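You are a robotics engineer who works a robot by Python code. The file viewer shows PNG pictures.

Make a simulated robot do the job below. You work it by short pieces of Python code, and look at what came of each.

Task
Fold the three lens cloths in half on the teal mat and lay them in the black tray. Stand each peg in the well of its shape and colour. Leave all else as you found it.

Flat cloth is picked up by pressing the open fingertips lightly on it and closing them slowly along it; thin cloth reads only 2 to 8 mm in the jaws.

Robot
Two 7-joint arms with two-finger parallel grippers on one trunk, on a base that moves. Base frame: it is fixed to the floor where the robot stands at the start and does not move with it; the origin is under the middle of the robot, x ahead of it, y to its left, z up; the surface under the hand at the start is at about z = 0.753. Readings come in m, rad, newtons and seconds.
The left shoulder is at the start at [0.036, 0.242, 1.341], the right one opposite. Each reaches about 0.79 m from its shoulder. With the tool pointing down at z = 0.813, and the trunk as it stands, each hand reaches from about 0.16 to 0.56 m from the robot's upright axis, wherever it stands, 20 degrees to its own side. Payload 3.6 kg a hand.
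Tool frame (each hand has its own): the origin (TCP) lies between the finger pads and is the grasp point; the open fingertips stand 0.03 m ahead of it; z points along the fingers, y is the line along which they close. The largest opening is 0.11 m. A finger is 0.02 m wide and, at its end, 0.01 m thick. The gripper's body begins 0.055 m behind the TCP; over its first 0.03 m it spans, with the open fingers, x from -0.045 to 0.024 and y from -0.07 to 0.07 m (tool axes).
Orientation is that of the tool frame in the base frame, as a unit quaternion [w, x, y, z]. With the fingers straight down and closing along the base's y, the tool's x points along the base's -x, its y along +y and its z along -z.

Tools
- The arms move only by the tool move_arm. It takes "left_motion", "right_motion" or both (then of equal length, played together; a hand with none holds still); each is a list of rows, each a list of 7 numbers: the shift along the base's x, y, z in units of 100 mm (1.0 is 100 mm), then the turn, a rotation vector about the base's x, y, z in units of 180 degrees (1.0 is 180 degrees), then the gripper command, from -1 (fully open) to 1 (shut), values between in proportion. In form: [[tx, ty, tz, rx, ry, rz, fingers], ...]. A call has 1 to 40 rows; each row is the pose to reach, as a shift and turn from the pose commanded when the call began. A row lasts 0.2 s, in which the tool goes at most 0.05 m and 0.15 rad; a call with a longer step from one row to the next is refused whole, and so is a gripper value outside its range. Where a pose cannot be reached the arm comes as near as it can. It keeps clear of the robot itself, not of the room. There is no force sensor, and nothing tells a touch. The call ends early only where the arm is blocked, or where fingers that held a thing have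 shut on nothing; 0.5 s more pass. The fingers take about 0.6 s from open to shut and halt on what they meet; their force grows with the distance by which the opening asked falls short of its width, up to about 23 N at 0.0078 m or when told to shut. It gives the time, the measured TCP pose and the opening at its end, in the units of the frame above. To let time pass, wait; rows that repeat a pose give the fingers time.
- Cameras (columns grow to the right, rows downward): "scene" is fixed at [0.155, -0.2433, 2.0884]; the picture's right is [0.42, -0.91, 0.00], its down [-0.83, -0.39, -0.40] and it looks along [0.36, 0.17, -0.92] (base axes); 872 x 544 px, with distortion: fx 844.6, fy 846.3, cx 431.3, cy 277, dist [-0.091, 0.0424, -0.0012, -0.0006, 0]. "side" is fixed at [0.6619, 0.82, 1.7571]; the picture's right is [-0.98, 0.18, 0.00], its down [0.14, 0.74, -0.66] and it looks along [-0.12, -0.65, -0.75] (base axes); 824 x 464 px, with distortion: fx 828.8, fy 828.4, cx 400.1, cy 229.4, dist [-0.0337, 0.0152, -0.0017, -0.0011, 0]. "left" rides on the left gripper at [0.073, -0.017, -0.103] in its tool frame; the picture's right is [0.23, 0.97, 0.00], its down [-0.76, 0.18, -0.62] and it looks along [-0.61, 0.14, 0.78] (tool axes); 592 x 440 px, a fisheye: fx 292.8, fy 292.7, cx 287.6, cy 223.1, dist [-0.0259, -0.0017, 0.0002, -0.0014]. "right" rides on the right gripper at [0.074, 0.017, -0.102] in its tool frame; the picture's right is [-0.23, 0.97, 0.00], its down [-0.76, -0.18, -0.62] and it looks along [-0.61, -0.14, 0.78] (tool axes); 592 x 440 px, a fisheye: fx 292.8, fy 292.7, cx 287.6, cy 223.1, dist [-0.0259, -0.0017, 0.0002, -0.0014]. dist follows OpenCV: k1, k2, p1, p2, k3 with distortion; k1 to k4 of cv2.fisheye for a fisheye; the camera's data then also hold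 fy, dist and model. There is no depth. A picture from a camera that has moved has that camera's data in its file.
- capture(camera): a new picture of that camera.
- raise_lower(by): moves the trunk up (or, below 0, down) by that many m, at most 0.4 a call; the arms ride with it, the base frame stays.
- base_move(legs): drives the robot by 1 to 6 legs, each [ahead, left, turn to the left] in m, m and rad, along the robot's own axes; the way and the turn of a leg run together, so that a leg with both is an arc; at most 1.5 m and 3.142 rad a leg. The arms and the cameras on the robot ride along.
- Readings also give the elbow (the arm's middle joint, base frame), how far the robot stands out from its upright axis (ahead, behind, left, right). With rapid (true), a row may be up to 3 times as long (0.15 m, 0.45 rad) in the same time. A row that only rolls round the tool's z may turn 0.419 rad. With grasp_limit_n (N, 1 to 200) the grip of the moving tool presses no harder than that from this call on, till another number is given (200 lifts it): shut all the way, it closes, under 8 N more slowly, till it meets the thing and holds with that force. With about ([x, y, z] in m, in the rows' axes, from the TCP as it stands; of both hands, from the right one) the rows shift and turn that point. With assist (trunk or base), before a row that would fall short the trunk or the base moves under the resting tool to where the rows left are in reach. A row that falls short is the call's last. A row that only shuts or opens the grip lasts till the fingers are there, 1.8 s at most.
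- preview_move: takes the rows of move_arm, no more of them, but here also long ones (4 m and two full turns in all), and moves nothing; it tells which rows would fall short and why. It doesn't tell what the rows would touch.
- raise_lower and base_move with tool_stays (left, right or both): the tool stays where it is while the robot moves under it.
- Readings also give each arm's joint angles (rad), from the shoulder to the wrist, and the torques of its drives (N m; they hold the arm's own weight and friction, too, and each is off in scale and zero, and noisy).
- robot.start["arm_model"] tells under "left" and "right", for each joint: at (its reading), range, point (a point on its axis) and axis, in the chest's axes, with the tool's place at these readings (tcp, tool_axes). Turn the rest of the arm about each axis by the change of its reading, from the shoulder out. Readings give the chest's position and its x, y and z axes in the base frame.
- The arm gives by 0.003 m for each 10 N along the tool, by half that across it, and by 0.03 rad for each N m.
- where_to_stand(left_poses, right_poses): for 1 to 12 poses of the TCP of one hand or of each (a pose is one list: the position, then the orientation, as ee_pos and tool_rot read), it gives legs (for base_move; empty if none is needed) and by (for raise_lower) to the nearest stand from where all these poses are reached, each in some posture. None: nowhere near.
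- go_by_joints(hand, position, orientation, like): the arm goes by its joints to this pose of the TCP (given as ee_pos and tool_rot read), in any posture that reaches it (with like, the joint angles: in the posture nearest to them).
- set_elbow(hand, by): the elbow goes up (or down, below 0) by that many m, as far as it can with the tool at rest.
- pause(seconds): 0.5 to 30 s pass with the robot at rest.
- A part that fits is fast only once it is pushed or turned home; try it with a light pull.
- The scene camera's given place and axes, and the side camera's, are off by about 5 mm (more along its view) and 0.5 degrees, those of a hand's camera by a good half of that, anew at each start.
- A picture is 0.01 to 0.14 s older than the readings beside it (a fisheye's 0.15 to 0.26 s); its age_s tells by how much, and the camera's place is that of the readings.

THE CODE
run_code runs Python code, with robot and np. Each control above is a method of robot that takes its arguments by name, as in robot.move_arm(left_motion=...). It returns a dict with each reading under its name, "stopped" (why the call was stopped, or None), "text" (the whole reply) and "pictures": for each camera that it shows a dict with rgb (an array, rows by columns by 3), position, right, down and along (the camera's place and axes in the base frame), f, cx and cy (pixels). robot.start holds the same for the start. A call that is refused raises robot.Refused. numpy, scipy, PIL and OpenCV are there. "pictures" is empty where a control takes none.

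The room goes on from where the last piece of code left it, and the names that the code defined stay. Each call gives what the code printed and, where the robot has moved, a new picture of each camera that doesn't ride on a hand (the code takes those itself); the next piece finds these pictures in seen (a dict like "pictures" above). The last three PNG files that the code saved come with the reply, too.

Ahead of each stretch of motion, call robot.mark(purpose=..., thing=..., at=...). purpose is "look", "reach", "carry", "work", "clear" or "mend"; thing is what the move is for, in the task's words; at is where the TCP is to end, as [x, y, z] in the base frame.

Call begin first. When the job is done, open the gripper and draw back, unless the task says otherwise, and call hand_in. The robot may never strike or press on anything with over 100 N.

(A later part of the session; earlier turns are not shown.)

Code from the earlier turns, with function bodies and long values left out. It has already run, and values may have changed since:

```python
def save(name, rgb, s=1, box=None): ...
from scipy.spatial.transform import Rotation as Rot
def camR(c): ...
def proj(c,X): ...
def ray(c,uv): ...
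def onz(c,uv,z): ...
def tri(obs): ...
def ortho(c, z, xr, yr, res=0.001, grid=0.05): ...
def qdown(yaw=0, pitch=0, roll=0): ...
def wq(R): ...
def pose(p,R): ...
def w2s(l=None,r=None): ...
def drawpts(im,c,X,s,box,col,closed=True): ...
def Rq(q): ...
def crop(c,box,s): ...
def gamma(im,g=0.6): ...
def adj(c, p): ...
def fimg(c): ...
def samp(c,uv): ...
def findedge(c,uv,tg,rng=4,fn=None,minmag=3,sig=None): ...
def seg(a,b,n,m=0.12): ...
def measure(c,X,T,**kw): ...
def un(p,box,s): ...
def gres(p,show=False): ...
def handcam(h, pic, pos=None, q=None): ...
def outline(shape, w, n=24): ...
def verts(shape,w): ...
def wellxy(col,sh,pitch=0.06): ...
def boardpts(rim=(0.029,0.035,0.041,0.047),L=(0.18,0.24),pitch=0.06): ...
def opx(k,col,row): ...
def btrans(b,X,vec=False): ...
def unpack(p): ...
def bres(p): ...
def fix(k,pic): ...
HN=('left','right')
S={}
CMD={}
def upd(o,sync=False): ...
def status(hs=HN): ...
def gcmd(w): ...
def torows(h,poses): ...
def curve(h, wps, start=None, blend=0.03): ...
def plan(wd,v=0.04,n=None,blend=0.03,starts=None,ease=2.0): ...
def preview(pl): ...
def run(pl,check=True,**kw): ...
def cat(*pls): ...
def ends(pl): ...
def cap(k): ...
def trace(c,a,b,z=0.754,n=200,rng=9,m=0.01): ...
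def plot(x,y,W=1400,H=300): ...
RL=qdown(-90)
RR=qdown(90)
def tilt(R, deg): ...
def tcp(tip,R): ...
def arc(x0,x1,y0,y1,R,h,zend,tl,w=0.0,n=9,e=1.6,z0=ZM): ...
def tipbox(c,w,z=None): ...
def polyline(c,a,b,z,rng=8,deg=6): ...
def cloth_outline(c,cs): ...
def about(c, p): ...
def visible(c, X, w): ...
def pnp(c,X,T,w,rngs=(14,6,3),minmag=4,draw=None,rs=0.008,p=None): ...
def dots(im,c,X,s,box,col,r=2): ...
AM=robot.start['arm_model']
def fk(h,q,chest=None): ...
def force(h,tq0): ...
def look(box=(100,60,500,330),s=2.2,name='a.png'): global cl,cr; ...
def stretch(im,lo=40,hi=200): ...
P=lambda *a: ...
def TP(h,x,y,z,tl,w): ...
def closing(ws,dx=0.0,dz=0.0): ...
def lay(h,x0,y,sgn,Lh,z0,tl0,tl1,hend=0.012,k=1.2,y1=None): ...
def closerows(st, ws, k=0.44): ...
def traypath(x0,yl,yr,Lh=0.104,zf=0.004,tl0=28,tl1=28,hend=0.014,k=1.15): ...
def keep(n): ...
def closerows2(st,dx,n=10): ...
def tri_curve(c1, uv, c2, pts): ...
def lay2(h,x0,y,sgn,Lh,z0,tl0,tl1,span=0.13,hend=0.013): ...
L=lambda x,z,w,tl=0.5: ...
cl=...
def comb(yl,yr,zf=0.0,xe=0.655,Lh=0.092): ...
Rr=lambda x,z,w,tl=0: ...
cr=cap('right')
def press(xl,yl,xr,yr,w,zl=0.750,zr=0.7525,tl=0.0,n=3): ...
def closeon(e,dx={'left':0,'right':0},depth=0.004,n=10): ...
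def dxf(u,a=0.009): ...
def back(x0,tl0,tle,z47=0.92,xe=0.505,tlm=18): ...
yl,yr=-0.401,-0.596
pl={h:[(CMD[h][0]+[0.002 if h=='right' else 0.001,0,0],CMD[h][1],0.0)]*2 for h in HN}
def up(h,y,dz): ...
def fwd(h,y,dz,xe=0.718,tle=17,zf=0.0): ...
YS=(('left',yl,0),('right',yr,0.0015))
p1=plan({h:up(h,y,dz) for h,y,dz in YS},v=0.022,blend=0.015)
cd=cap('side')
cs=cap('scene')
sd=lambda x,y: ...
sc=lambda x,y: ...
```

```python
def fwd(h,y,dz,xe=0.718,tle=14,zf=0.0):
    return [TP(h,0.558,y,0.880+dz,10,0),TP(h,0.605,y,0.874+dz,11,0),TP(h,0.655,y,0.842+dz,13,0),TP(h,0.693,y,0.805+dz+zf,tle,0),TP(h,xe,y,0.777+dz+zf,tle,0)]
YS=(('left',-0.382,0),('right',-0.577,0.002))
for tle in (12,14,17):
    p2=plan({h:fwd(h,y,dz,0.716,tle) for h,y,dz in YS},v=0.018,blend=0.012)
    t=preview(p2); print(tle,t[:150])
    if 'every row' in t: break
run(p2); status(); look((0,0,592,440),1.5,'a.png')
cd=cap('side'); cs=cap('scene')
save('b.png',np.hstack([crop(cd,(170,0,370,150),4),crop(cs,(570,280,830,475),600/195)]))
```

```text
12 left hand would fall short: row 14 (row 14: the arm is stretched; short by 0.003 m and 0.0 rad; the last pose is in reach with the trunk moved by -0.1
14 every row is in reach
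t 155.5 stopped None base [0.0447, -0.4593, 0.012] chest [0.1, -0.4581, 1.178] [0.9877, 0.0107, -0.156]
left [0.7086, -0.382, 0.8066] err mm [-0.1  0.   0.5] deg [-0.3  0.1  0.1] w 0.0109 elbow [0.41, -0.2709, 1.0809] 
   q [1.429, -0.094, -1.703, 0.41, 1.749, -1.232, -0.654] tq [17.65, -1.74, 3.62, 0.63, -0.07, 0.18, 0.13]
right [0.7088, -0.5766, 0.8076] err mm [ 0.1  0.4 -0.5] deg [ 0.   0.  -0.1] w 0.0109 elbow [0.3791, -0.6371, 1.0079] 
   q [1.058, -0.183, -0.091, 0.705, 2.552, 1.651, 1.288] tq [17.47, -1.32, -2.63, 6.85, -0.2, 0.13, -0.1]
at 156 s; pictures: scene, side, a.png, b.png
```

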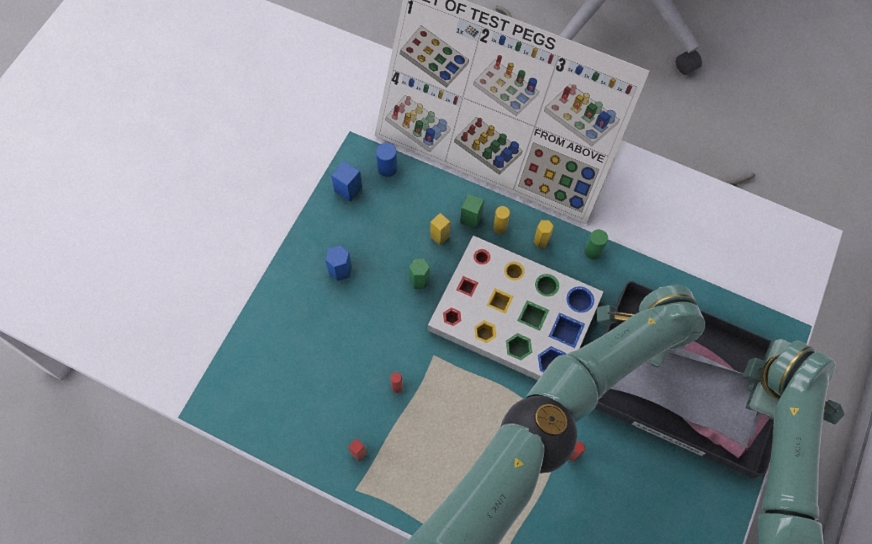

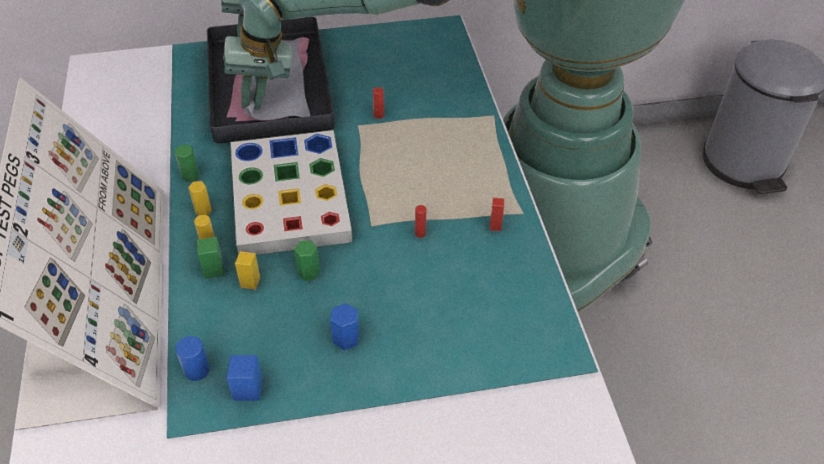

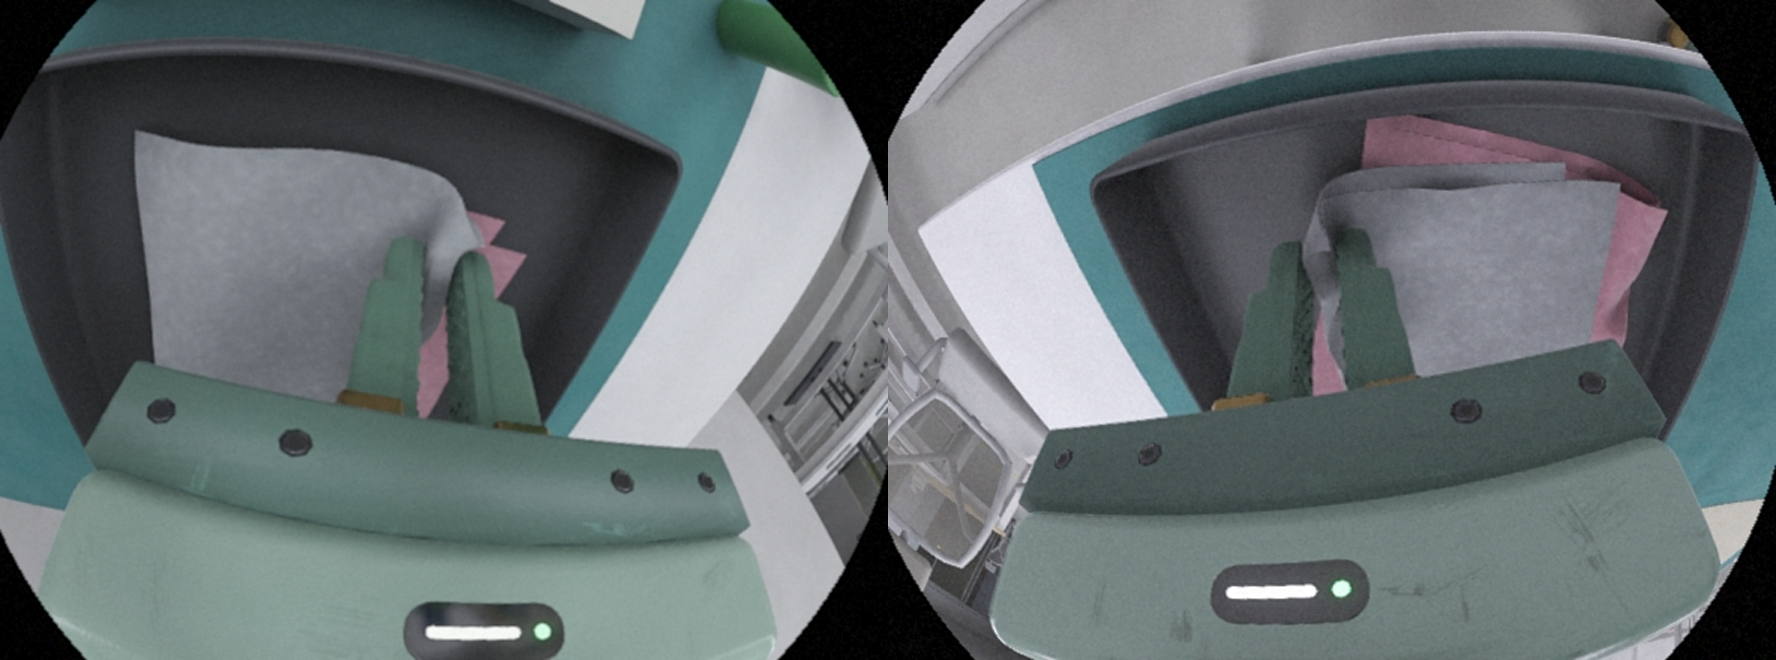

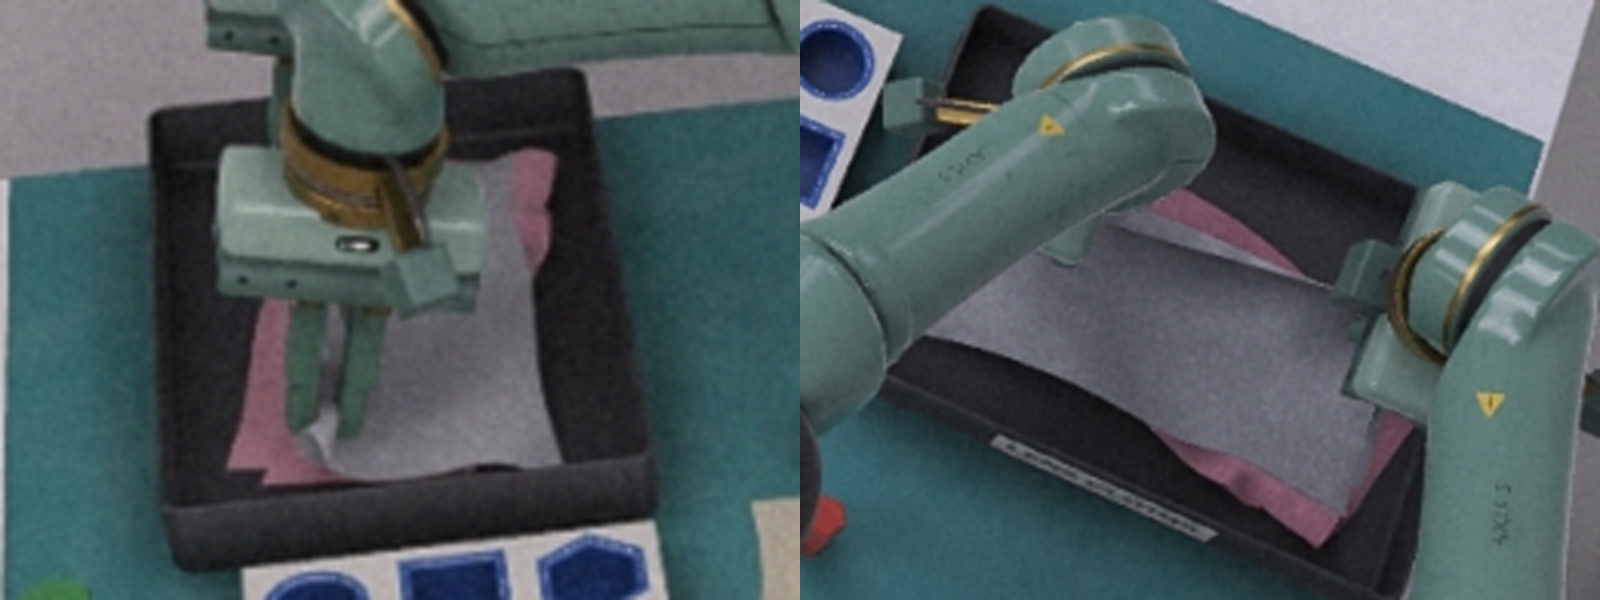

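```python
robot.mark(purpose='clear',thing='grey lens cloth',at=[0.70,-0.382,0.885])
wd={h:[TP(h,0.726,y,0.778+dz,17.5,0.024),TP(h,0.738,y,0.783+dz,21,0.032),TP(h,0.749,y,0.790+dz,24,0.032),TP(h,0.742,y,0.815+dz,21,0.034),TP(h,0.71,y,0.86+dz,14,0.04)] for h,y,dz in YS}
p1=plan({h:w[:3] for h,w in wd.items()},n=6,blend=0.003); p2=plan({h:w[3:] for h,w in wd.items()},n=5,blend=0.01,starts=ends(p1))
run(cat(p1,p2)); status(); look((0,0,592,440),1.5,'a.png')
cd=cap('side'); cs=cap('scene')
save('b.png',np.hstack([crop(cd,(170,0,370,150),4),crop(cs,(570,280,830,475),600/195)]))
```

```text
t 158.5 stopped None base [0.0447, -0.4593, 0.012] chest [0.0999, -0.4581, 1.1782] [0.9877, 0.0106, -0.1559]
left [0.7026, -0.3818, 0.8895] err mm [-0.1  0.2  0.4] deg [-0.1 -0.2  0.2] w 0.04 elbow [0.4271, -0.2141, 1.1359] 
   q [1.616, 0.087, -1.758, 0.829, 1.836, -1.384, -0.382] tq [17.27, -1.93, 7.53, 0.06, 0.12, -0.05, 0.04]
right [0.7023, -0.576, 0.8905] err mm [-0.4  1.  -0.6] deg [-0.3 -0.4  0.1] w 0.0391 elbow [0.3831, -0.65, 1.009] 
   q [1.068, -0.131, -0.215, 0.986, 2.482, 2.039, 1.148] tq [18.53, -0.49, -1.65, 6.7, -0.05, 0.13, -0.1]
at 158 s; pictures: scene, side, a.png, b.png
```

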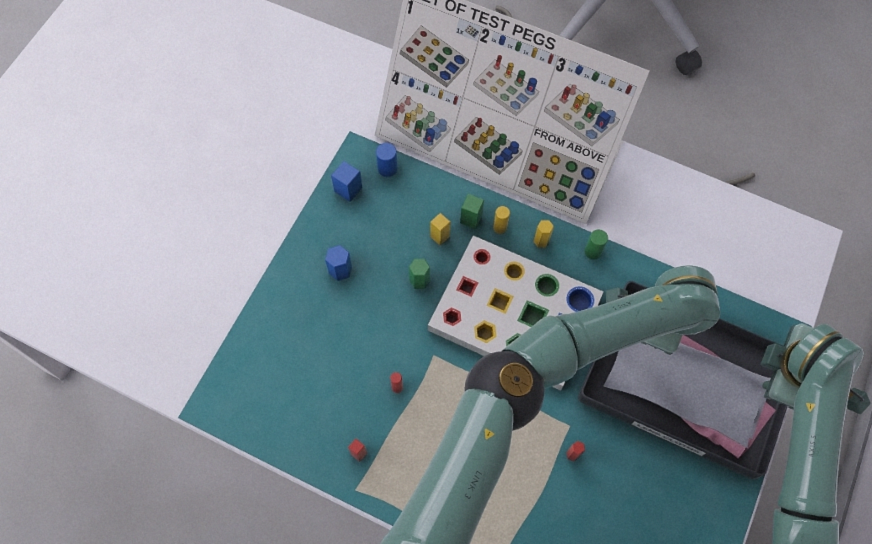

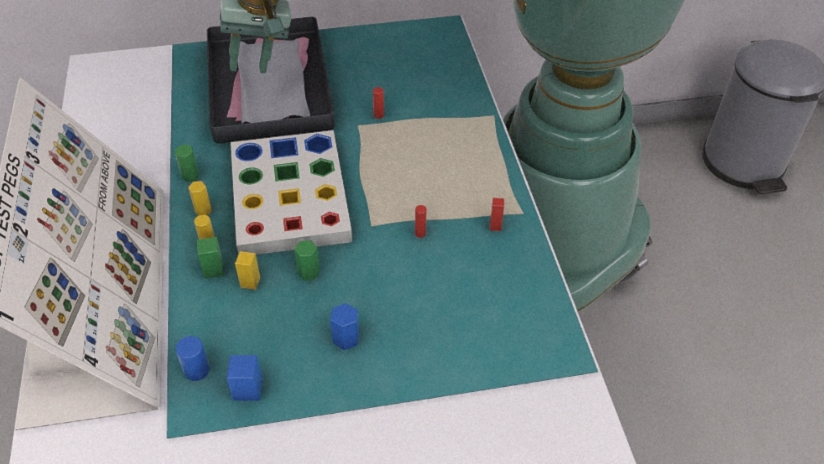

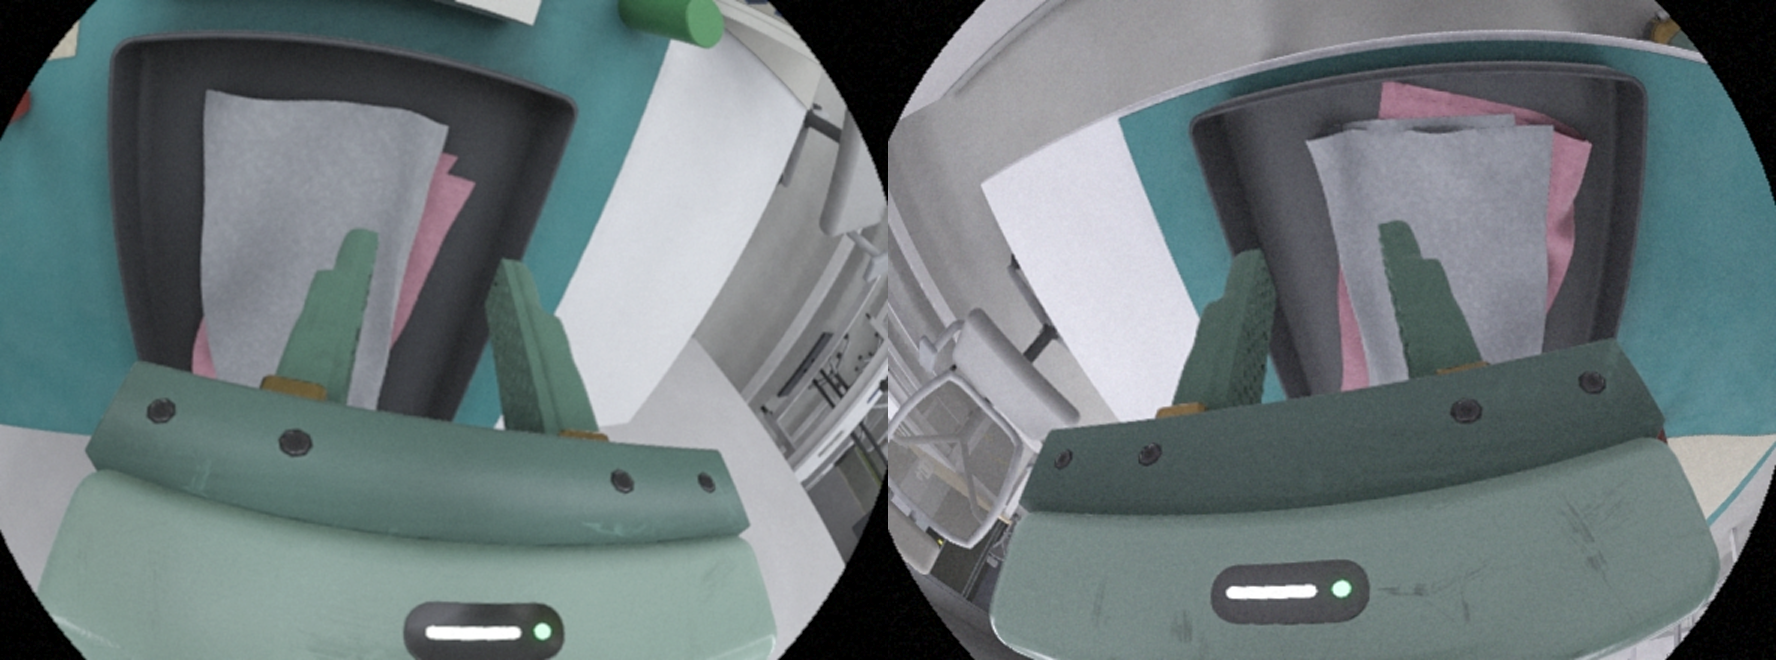

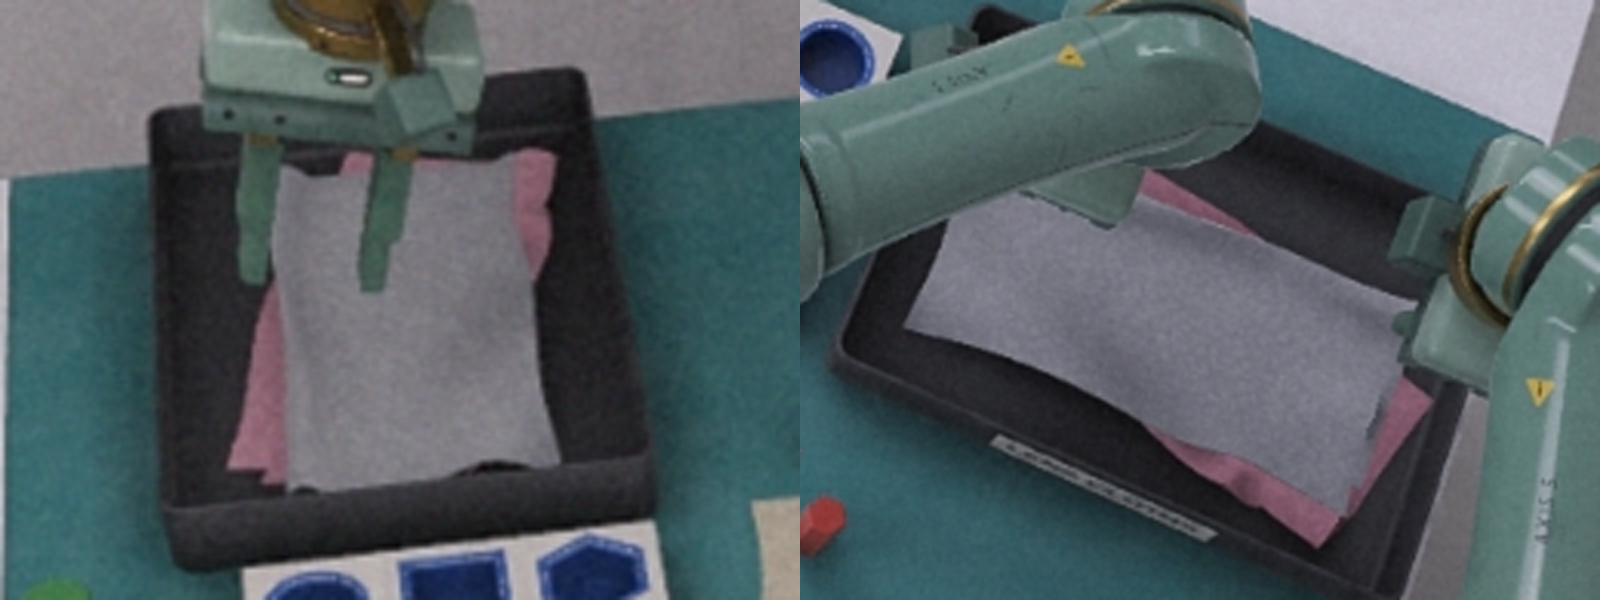

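```python
keep('grey_done')
sd=lambda x,y:np.array([170+x/4,y/4]); sc=lambda x,y:np.array([570+(x-800)*195/600,280+y*195/600])
L=lambda x,y:np.array([x/1.5,y/1.5]); Rr=lambda x,y:np.array([(x-888)/1.5,y/1.5])
print('L top',tri([(cl,L(208,90)),(cd,sd(560,466)),(cs,sc(903,328))]))
print('L crease',tri([(cl,L(448,126)),(cd,sd(287,490))]))
print('R top',tri([(cr,Rr(1553,126)),(cs,sc(1345,517)),(cd,sd(516,156))]))
print('R crease',tri([(cr,Rr(1306,141)),(cd,sd(281,167))]))
print('R bot',onz(cr,Rr(1515,115),0.764))
save('a.png',np.hstack([stretch(crop(cl,(120,40,330,150),4.2)),stretch(crop(cr,(265,40,475,150),4.2))]))
save('b.png',np.hstack([ortho(cd,0.754,(0.25,0.60),(-0.38,0.02),0.0005),ortho(cs,0.754,(0.25,0.60),(-0.38,0.02),0.0005)]))
```

```text
L top (array([ 0.6127924 , -0.34765221,  0.76454635]), [array([-2.1,  4.7]), array([0.8, 1. ]), array([-0.6, -1.9])])
L crease (array([ 0.73559722, -0.35068949,  0.76891531]), [array([2.2, 1.1]), array([1. , 0.3])])
R top (array([ 0.61017287, -0.59501011,  0.76445892]), [array([-0.6, -0.6]), array([-1. ,  0.5]), array([-0.4, -0.5])])
R crease (array([ 0.73125305, -0.59822576,  0.77190547]), [array([ 6.6, -0.5]), array([-2.5, -0.6])])
R bot [ 0.62938921 -0.60030573  0.764     ]
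at 158 s; pictures: a.png, b.png
```

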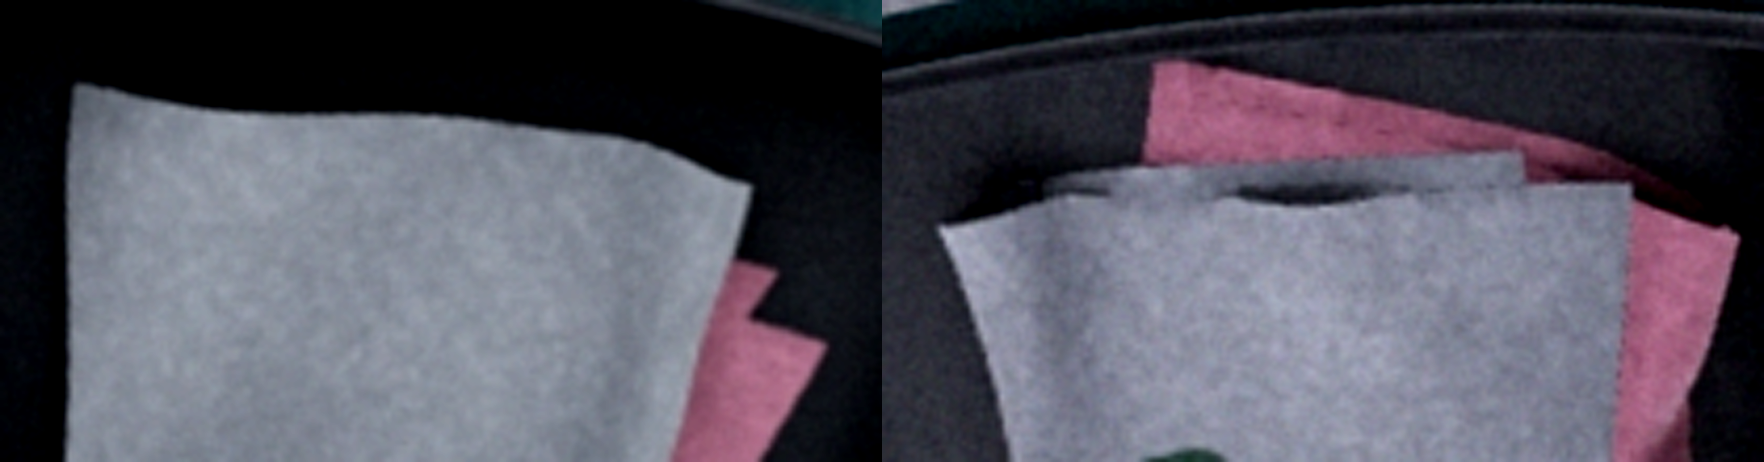

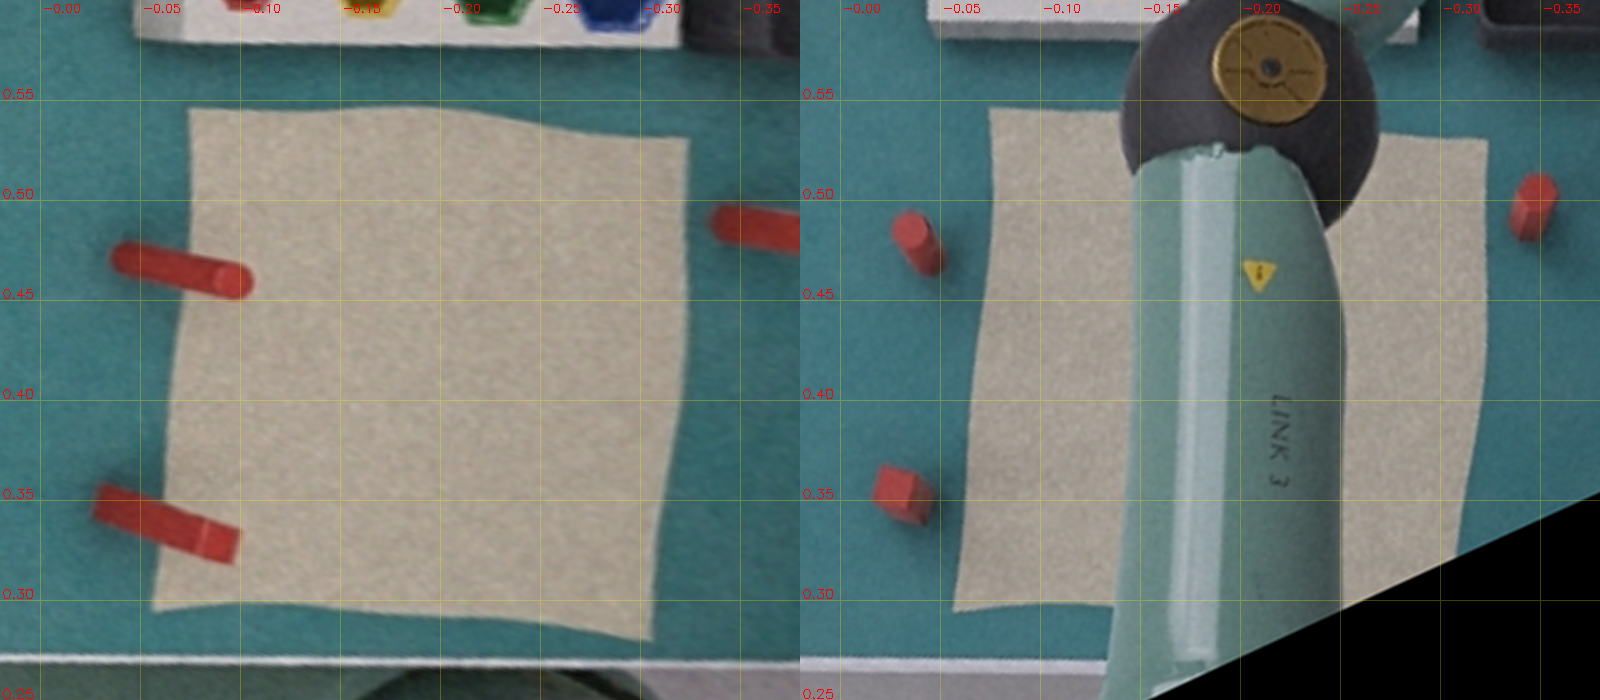

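```python
def TY(h,x,y,z,tl,w,yaw=0):
    R=Rot.from_euler('z',yaw,degrees=True)*tilt(RL if h=='left' else RR,tl); return (tcp([x,y,z],R),R,w)
BG={'left':(0.4255,-0.097),'right':(0.4135,-0.292)}
wd={h:[TY(h,0.60,CMD[h][0][1]+0.11,0.885,9,0.048,-1),TY(h,BG[h][0]+0.035,BG[h][1]-0.03,0.865,2,0.048,-3.5),TY(h,*BG[h],0.80,0,0.048,-4)] for h in HN}
pa=plan(wd,v=0.042,blend=0.03); print(len(pa['left']),preview(pa)[:300])
pb=plan({h:[TY(h,*BG[h],0.752,0,0.048,-4)] for h in HN},n=2,starts=ends(pa))
YT={'left':-0.400,'right':-0.595}
pc=plan({h:[TY(h,*BG[h],0.87,4,0,-4),TY(h,BG[h][0]-0.005,BG[h][1]-0.05,0.887,6,0,-3),TY(h,0.385,YT[h],0.886,10,0,0)] for h in HN},v=0.042,blend=0.02,starts=ends(pb))
print(len(pc['left']),preview(cat(pa,pb,pc))[:400])
```

```text
13 right hand would fall short: row 12, 13 (row 12: the arm would meet the robot's body; short by 0.032 m and 0.017 rad; another posture of the arm reaches the last pose; with assist the robot looks for a place from which the rows are in reach)
12 right hand would fall short: row 12, 13, 14, 15, 16 (row 12: the arm would meet the robot's body; short by 0.032 m and 0.017 rad; another posture of the arm reaches the last pose; with assist the robot looks for a place from which the rows are in reach)
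at 158 s; pictures: scene, side
```

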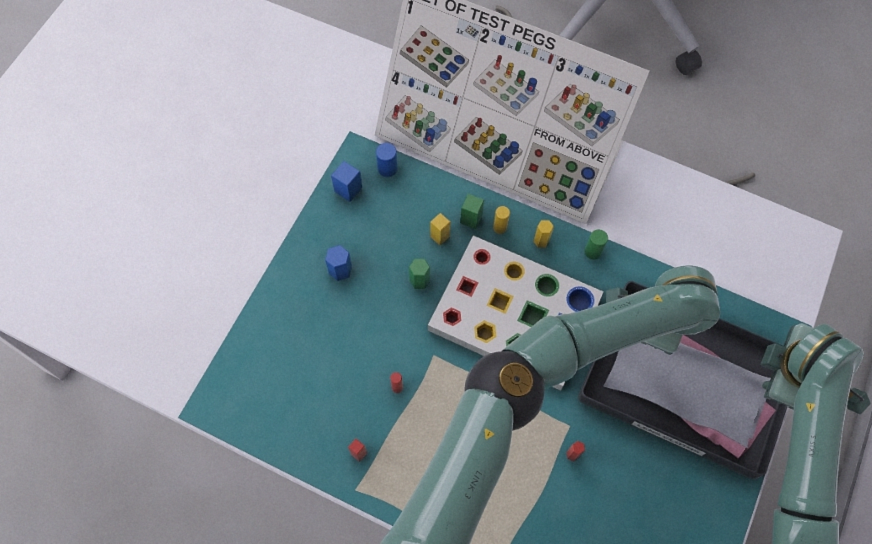

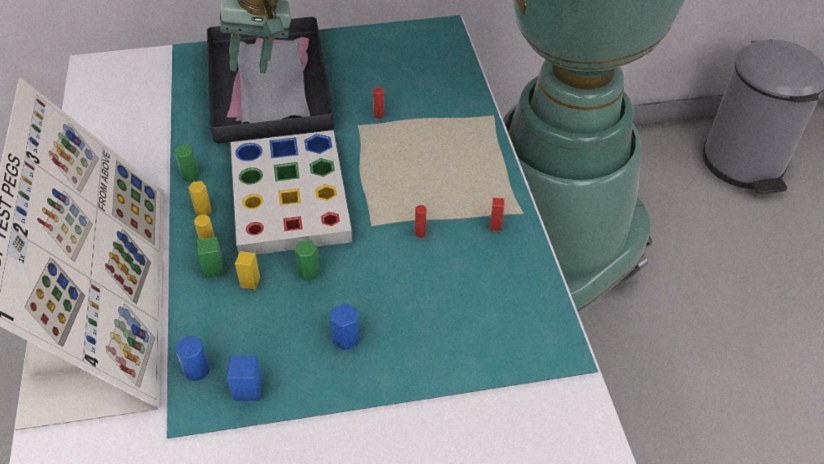

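```python
robot.mark(purpose='reach',thing='beige lens cloth',at=[0.4135,-0.292,0.783])
o=robot.set_elbow(hand='right',by=0.12); upd(o); status()
wd={h:[TY(h,0.60,CMD[h][0][1]+0.11,0.885,9,0.048,-1),TY(h,BG[h][0]+0.035,BG[h][1]-0.03,0.865,2,0.048,-3.5),TY(h,*BG[h],0.80,0,0.048,-4)] for h in HN}
pa=plan(wd,v=0.042,blend=0.03); print(len(pa['left']),preview(pa)[:300])
pb=plan({h:[TY(h,*BG[h],0.752,0,0.048,-4)] for h in HN},n=2,starts=ends(pa))
pc=plan({h:[TY(h,*BG[h],0.87,4,0,-4),TY(h,BG[h][0]-0.005,BG[h][1]-0.05,0.887,6,0,-3),TY(h,0.385,YT[h],0.886,10,0,0)] for h in HN},v=0.042,blend=0.02,starts=ends(pb))
print(len(pc['left']),preview(cat(pa,pb,pc))[:400])
```

```text
t 159.8 stopped None base [0.0447, -0.4593, 0.012] chest [0.0999, -0.4583, 1.1784] [0.9878, 0.0106, -0.1557]
left [0.7027, -0.3821, 0.8893] err mm [-0.  -0.1  0.2] deg [-0.1 -0.2  0.2] w 0.04 elbow [0.4271, -0.215, 1.1351] 
   q [1.614, 0.086, -1.758, 0.826, 1.836, -1.384, -0.384] tq [17.79, -1.05, 7.5, -0.27, 0.0, 0.1, 0.08]
right [0.7026, -0.5771, 0.8906] err mm [-0.1 -0.1 -0.5] deg [-0.2 -0.3 -0.1] w 0.0391 elbow [0.3699, -0.582, 1.0249] 
   q [1.089, -0.408, 0.349, 0.983, 1.983, 1.929, 0.915] tq [18.04, -2.22, -4.98, 5.65, 0.02, 0.09, -0.03]
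13 right hand would fall short: row 12, 13 (row 12: the arm would meet the robot's body; short by 0.019 m and 0.0 rad; another posture of the arm reaches the last pose; with assist the robot looks for a place from which the rows are in reach)
12 right hand would fall short: row 12, 13, 14, 15, 16 (row 12: the arm would meet the robot's body; short by 0.019 m and 0.0 rad; another posture of the arm reaches the last pose; with assist the robot looks for a place from which the rows are in reach)
at 160 s; pictures: scene, side
```

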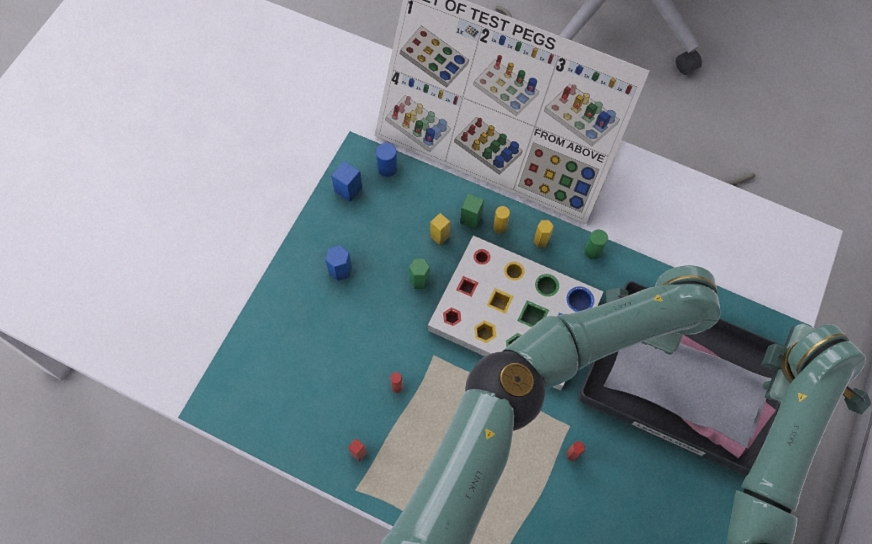

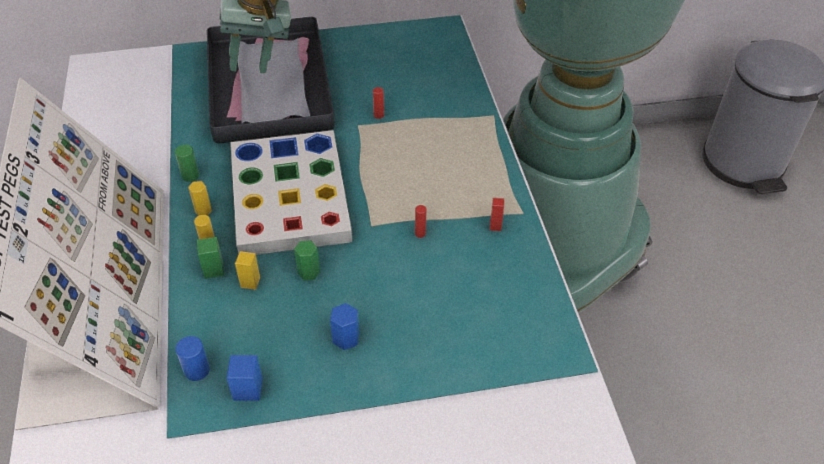

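```python
from scipy.optimize import least_squares
def ik(h,p,R,q0,fix=None,chest=None,wreg=1e-3):
    rg=np.array(AM[h]['range']); q0=np.clip(np.array(q0,float),rg[:,0]+1e-3,rg[:,1]-1e-3)
    def f(q):
        t,M,_,_=fk(h,q,chest)
        r=np.r_[(t-p),0.2*(Rot.from_matrix(M)*R.inv()).as_rotvec(),wreg*(q-q0)]
        if fix: r=np.r_[r,[0.1*(q[i]-v) for i,v in fix.items()]]
        return r
    s=least_squares(f,q0,bounds=(rg[:,0],rg[:,1]))
    return s.x,np.linalg.norm(s.fun[:6])
def family(h,p,R,q0,j3s,chest=None):
    q=q0
    for j in j3s:
        q,e=ik(h,p,R,q,{2:j},chest); print(np.round(q,2),'err %.4f'%e,'elbow',fk(h,q,chest)[2][3].round(3))
q=S['right_joint angles']
print('now'); family('right',CMD['right'][0],CMD['right'][1],q,[0.3,-0.2,-0.7,-1.2,-1.5,-1.8])
p,R,_=TY('right',*BG['right'],0.80,0,0.048,-4)
print('hover'); family('right',p,R,[1.0,-0.2,-0.5,1.3,2.4,2.0,1.2],[-0.5,-0.9,-1.2,-1.5,-1.8,-2.1])
p,R,_=TY('right',0.385,-0.595,0.886,10,0,0)
print('touchdown'); family('right',p,R,[0.864, 0.599, -1.0, 2.466, 2.723, 2.85, 1.71],[-1.0,-1.2,-1.5,-1.8,-2.1])
```

```text
now
[ 1.09 -0.38  0.3   0.97  2.02  1.95  0.93] err 0.0000 elbow [ 0.372 -0.589  1.024]
[ 1.08 -0.14 -0.2   0.97  2.48  2.04  1.14] err 0.0000 elbow [ 0.384 -0.649  1.012]
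[ 1.14  0.04 -0.6   0.99  2.86  2.    1.38] err 0.0072 elbow [ 0.396 -0.692  1.024]
[ 1.16  0.07 -0.76  1.05  2.86  2.04  1.48] err 0.0306 elbow [ 0.397 -0.7    1.027]
[ 1.18  0.09 -0.86  1.09  2.86  2.07  1.54] err 0.0446 elbow [ 0.399 -0.704  1.029]
[ 1.2   0.11 -0.96  1.12  2.86  2.08  1.61] err 0.0588 elbow [ 0.4   -0.708  1.032]
hover
[ 0.64 -0.4  -0.88  1.35  2.42  2.42  1.73] err 0.0239 elbow [ 0.266 -0.556  0.938]
[ 0.74 -0.4  -0.99  1.27  2.55  2.4   1.87] err 0.0078 elbow [ 0.287 -0.554  0.953]
[ 0.89 -0.36 -1.17  1.23  2.86  2.29  2.1 ] err 0.0016 elbow [ 0.318 -0.562  0.975]
[ 0.92 -0.36 -1.24  1.25  2.86  2.3   2.15] err 0.0142 elbow [ 0.322 -0.563  0.977]
[ 0.94 -0.35 -1.31  1.28  2.86  2.31  2.2 ] err 0.0266 elbow [ 0.325 -0.564  0.98 ]
[ 0.96 -0.35 -1.37  1.3   2.86  2.32  2.25] err 0.0390 elbow [ 0.329 -0.565  0.983]
touchdown
[ 0.85  0.6  -1.    2.45  2.75  2.83  1.73] err 0.0000 elbow [ 0.31  -0.853  0.977]
[ 0.95  0.61 -1.12  2.45  2.86  2.73  1.91] err 0.0081 elbow [ 0.326 -0.855  0.995]
[ 1.06  0.6  -1.28  2.47  2.86  2.71  2.04] err 0.0231 elbow [ 0.344 -0.85   1.013]
[ 1.16  0.59 -1.45  2.5   2.86  2.66  2.2 ] err 0.0386 elbow [ 0.358 -0.846  1.031]
[ 1.26  0.56 -1.62  2.51  2.86  2.59  2.38] err 0.0539 elbow [ 0.372 -0.839  1.048]
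at 160 s; pictures: none, as the robot has not moved
```

```python
o=robot.base_move(legs=[[-0.004,0.28,-0.012]]); upd(o,True); print(o['stopped']); status()
look((0,0,592,440),1.5,'a.png'); keep('over_board')
cd=cap('side'); cs=cap('scene')
save('b.png',np.hstack([crop(cd,(170,0,370,150),4),crop(cs,(570,280,830,475),600/195)]))
wd={h:[TY(h,0.58,(CMD[h][0][1]+BG[h][1])/2,0.862,7,0.048,-2),TY(h,BG[h][0]+0.035,BG[h][1],0.845,2,0.048,-3.5),TY(h,*BG[h],0.80,0,0.048,-4)] for h in HN}
pa=plan(wd,v=0.042,blend=0.03); print(len(pa['left']),preview(pa)[:300])
pb=plan({h:[TY(h,*BG[h],0.752,0,0.048,-4)] for h in HN},n=2,starts=ends(pa))
pc=plan({h:[TY(h,*BG[h],0.80,2,0,-4),TY(h,BG[h][0]-0.005,BG[h][1],0.86,7,0,-3),TY(h,0.39,BG[h][1]-0.01,0.886,10,0,0)] for h in HN},v=0.03,blend=0.02,starts=ends(pb))
print(len(pc['left']),preview(cat(pa,pb,pc))[:400])
```

```text
None
t 162.2 stopped None base [0.0379, -0.1757, -0.006] chest [0.0946, -0.1757, 1.1784] [0.9878, -0.0016, -0.1556]
left [0.6981, -0.107, 0.8895] err mm [0. 0. 0.] deg [0. 0. 0.] w 0.04 elbow [0.4252, 0.0631, 1.1351] 
   q [1.614, 0.086, -1.758, 0.826, 1.836, -1.384, -0.384] tq [17.66, -0.84, 7.38, 0.11, 0.0, 0.2, 0.04]
right [0.6953, -0.302, 0.8909] err mm [0. 0. 0.] deg [0. 0. 0.] w 0.0391 elbow [0.3629, -0.304, 1.025] 
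   q [1.089, -0.408, 0.347, 0.986, 1.983, 1.932, 0.915] tq [17.54, -2.22, -5.12, 5.75, -0.08, 0.04, -0.05]
9 every row is in reach
7 every row is in reach
at 162 s; pictures: scene, side, a.png, b.png
```

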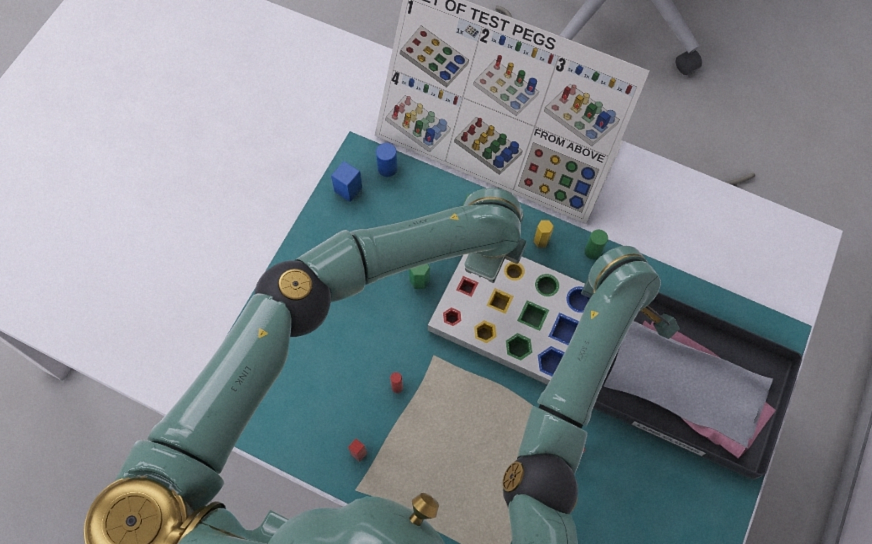

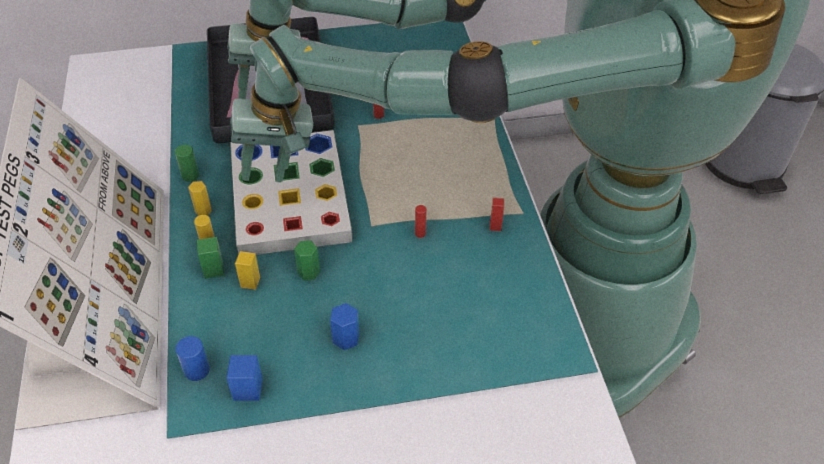

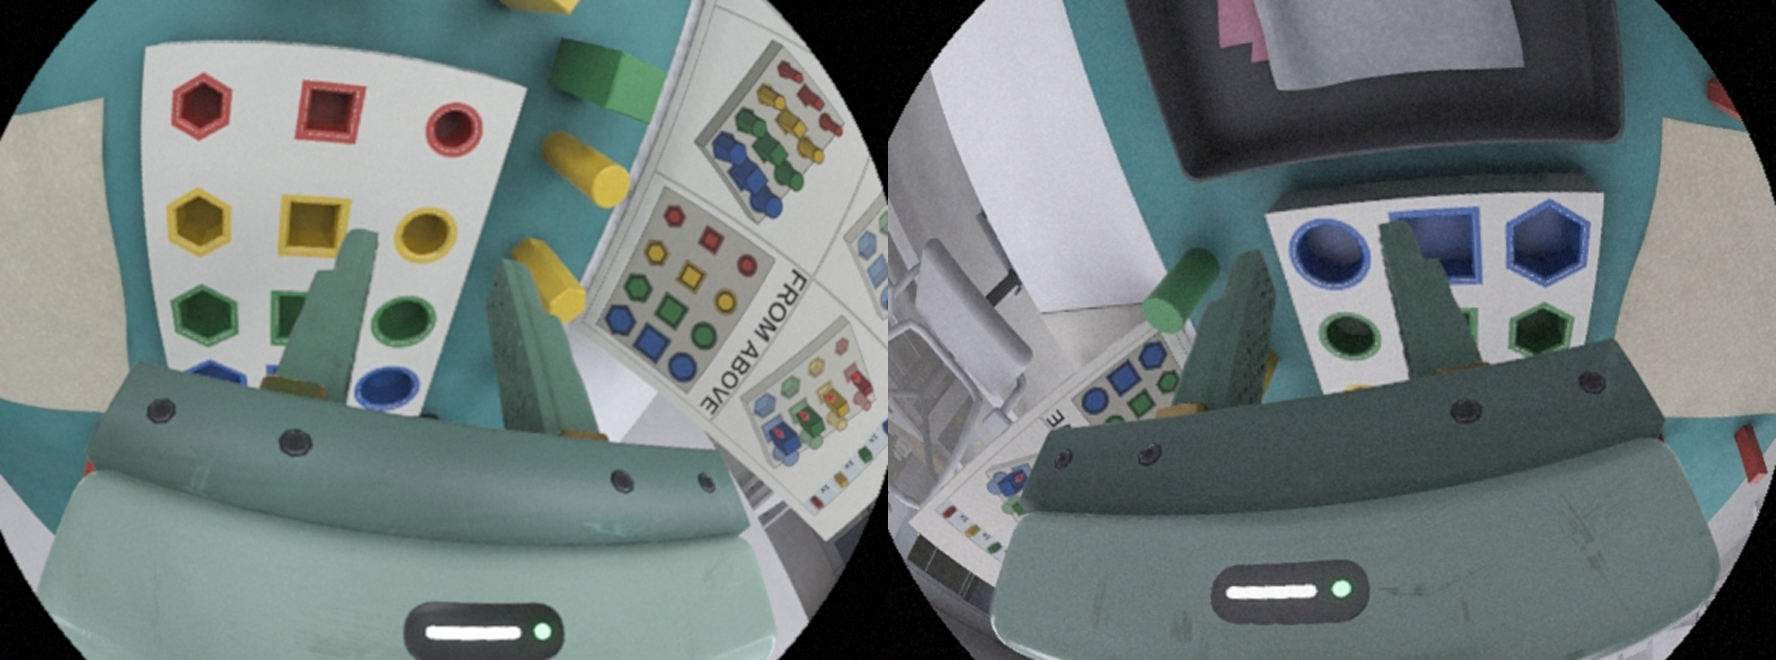

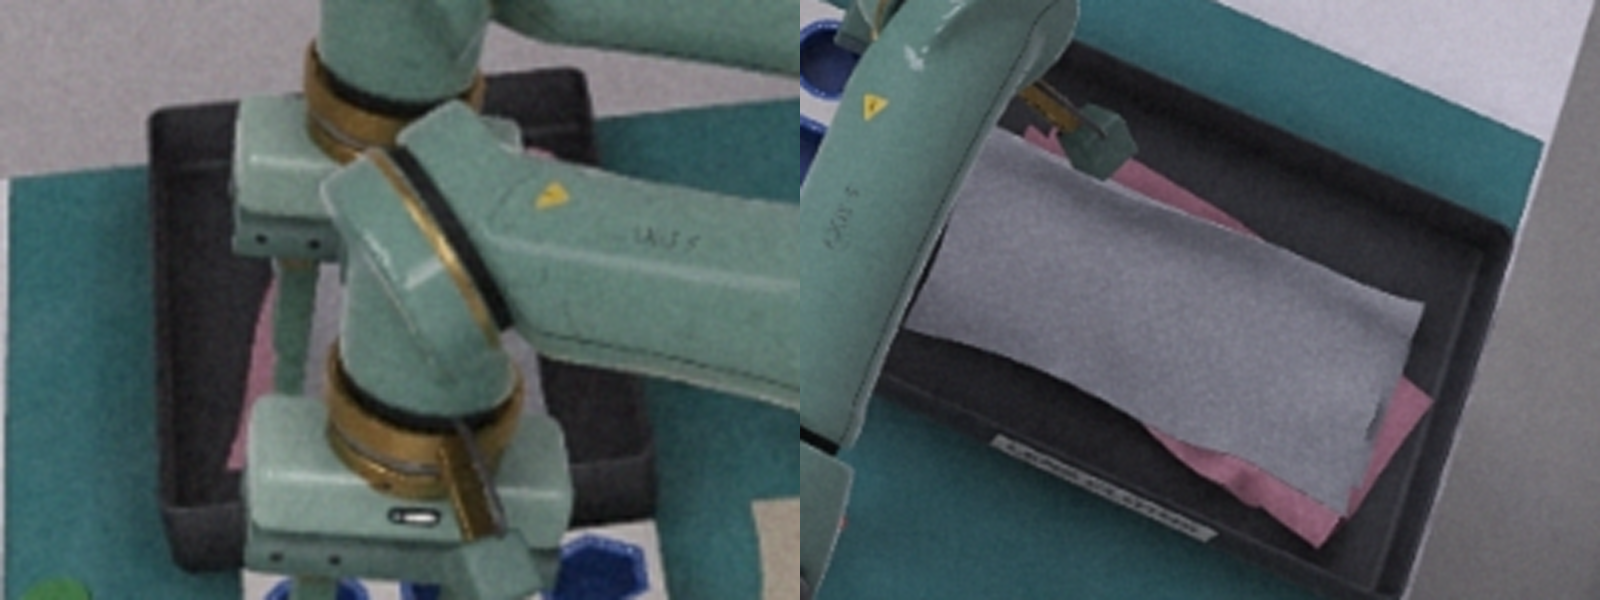

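```python
run(pa); status(); look((0,0,592,440),1.5,'a.png'); keep('beige_hover')
save('b.png',np.hstack([ortho(cl,0.754,(0.25,0.60),(-0.22,0.02),0.0005),ortho(cr,0.754,(0.25,0.60),(-0.40,-0.16),0.0005)]))
```

```text
t 164.7 stopped None base [0.0379, -0.1761, -0.006] chest [0.0946, -0.1762, 1.1784] [0.9878, -0.0017, -0.1556]
left [0.4252, -0.0977, 0.8296] err mm [-0.3 -0.7 -0.4] deg [-0.  -0.3  0. ] w 0.049 elbow [0.4071, 0.1678, 1.1339] 
   q [1.625, 0.421, -1.984, 1.962, 1.691, -1.412, 0.379] tq [12.9, -0.46, 8.84, 1.83, 0.22, -0.13, 0.1]
right [0.4135, -0.2931, 0.83] err mm [ 0.  -1.1 -0. ] deg [0.1 0.1 0.1] w 0.049 elbow [0.2532, -0.508, 0.91] 
   q [0.571, 0.356, -0.778, 2.058, 2.515, 2.801, 1.391] tq [10.19, 1.05, 1.2, 5.12, 0.03, 0.32, -0.08]
at 165 s; pictures: scene, side, a.png, b.png
```

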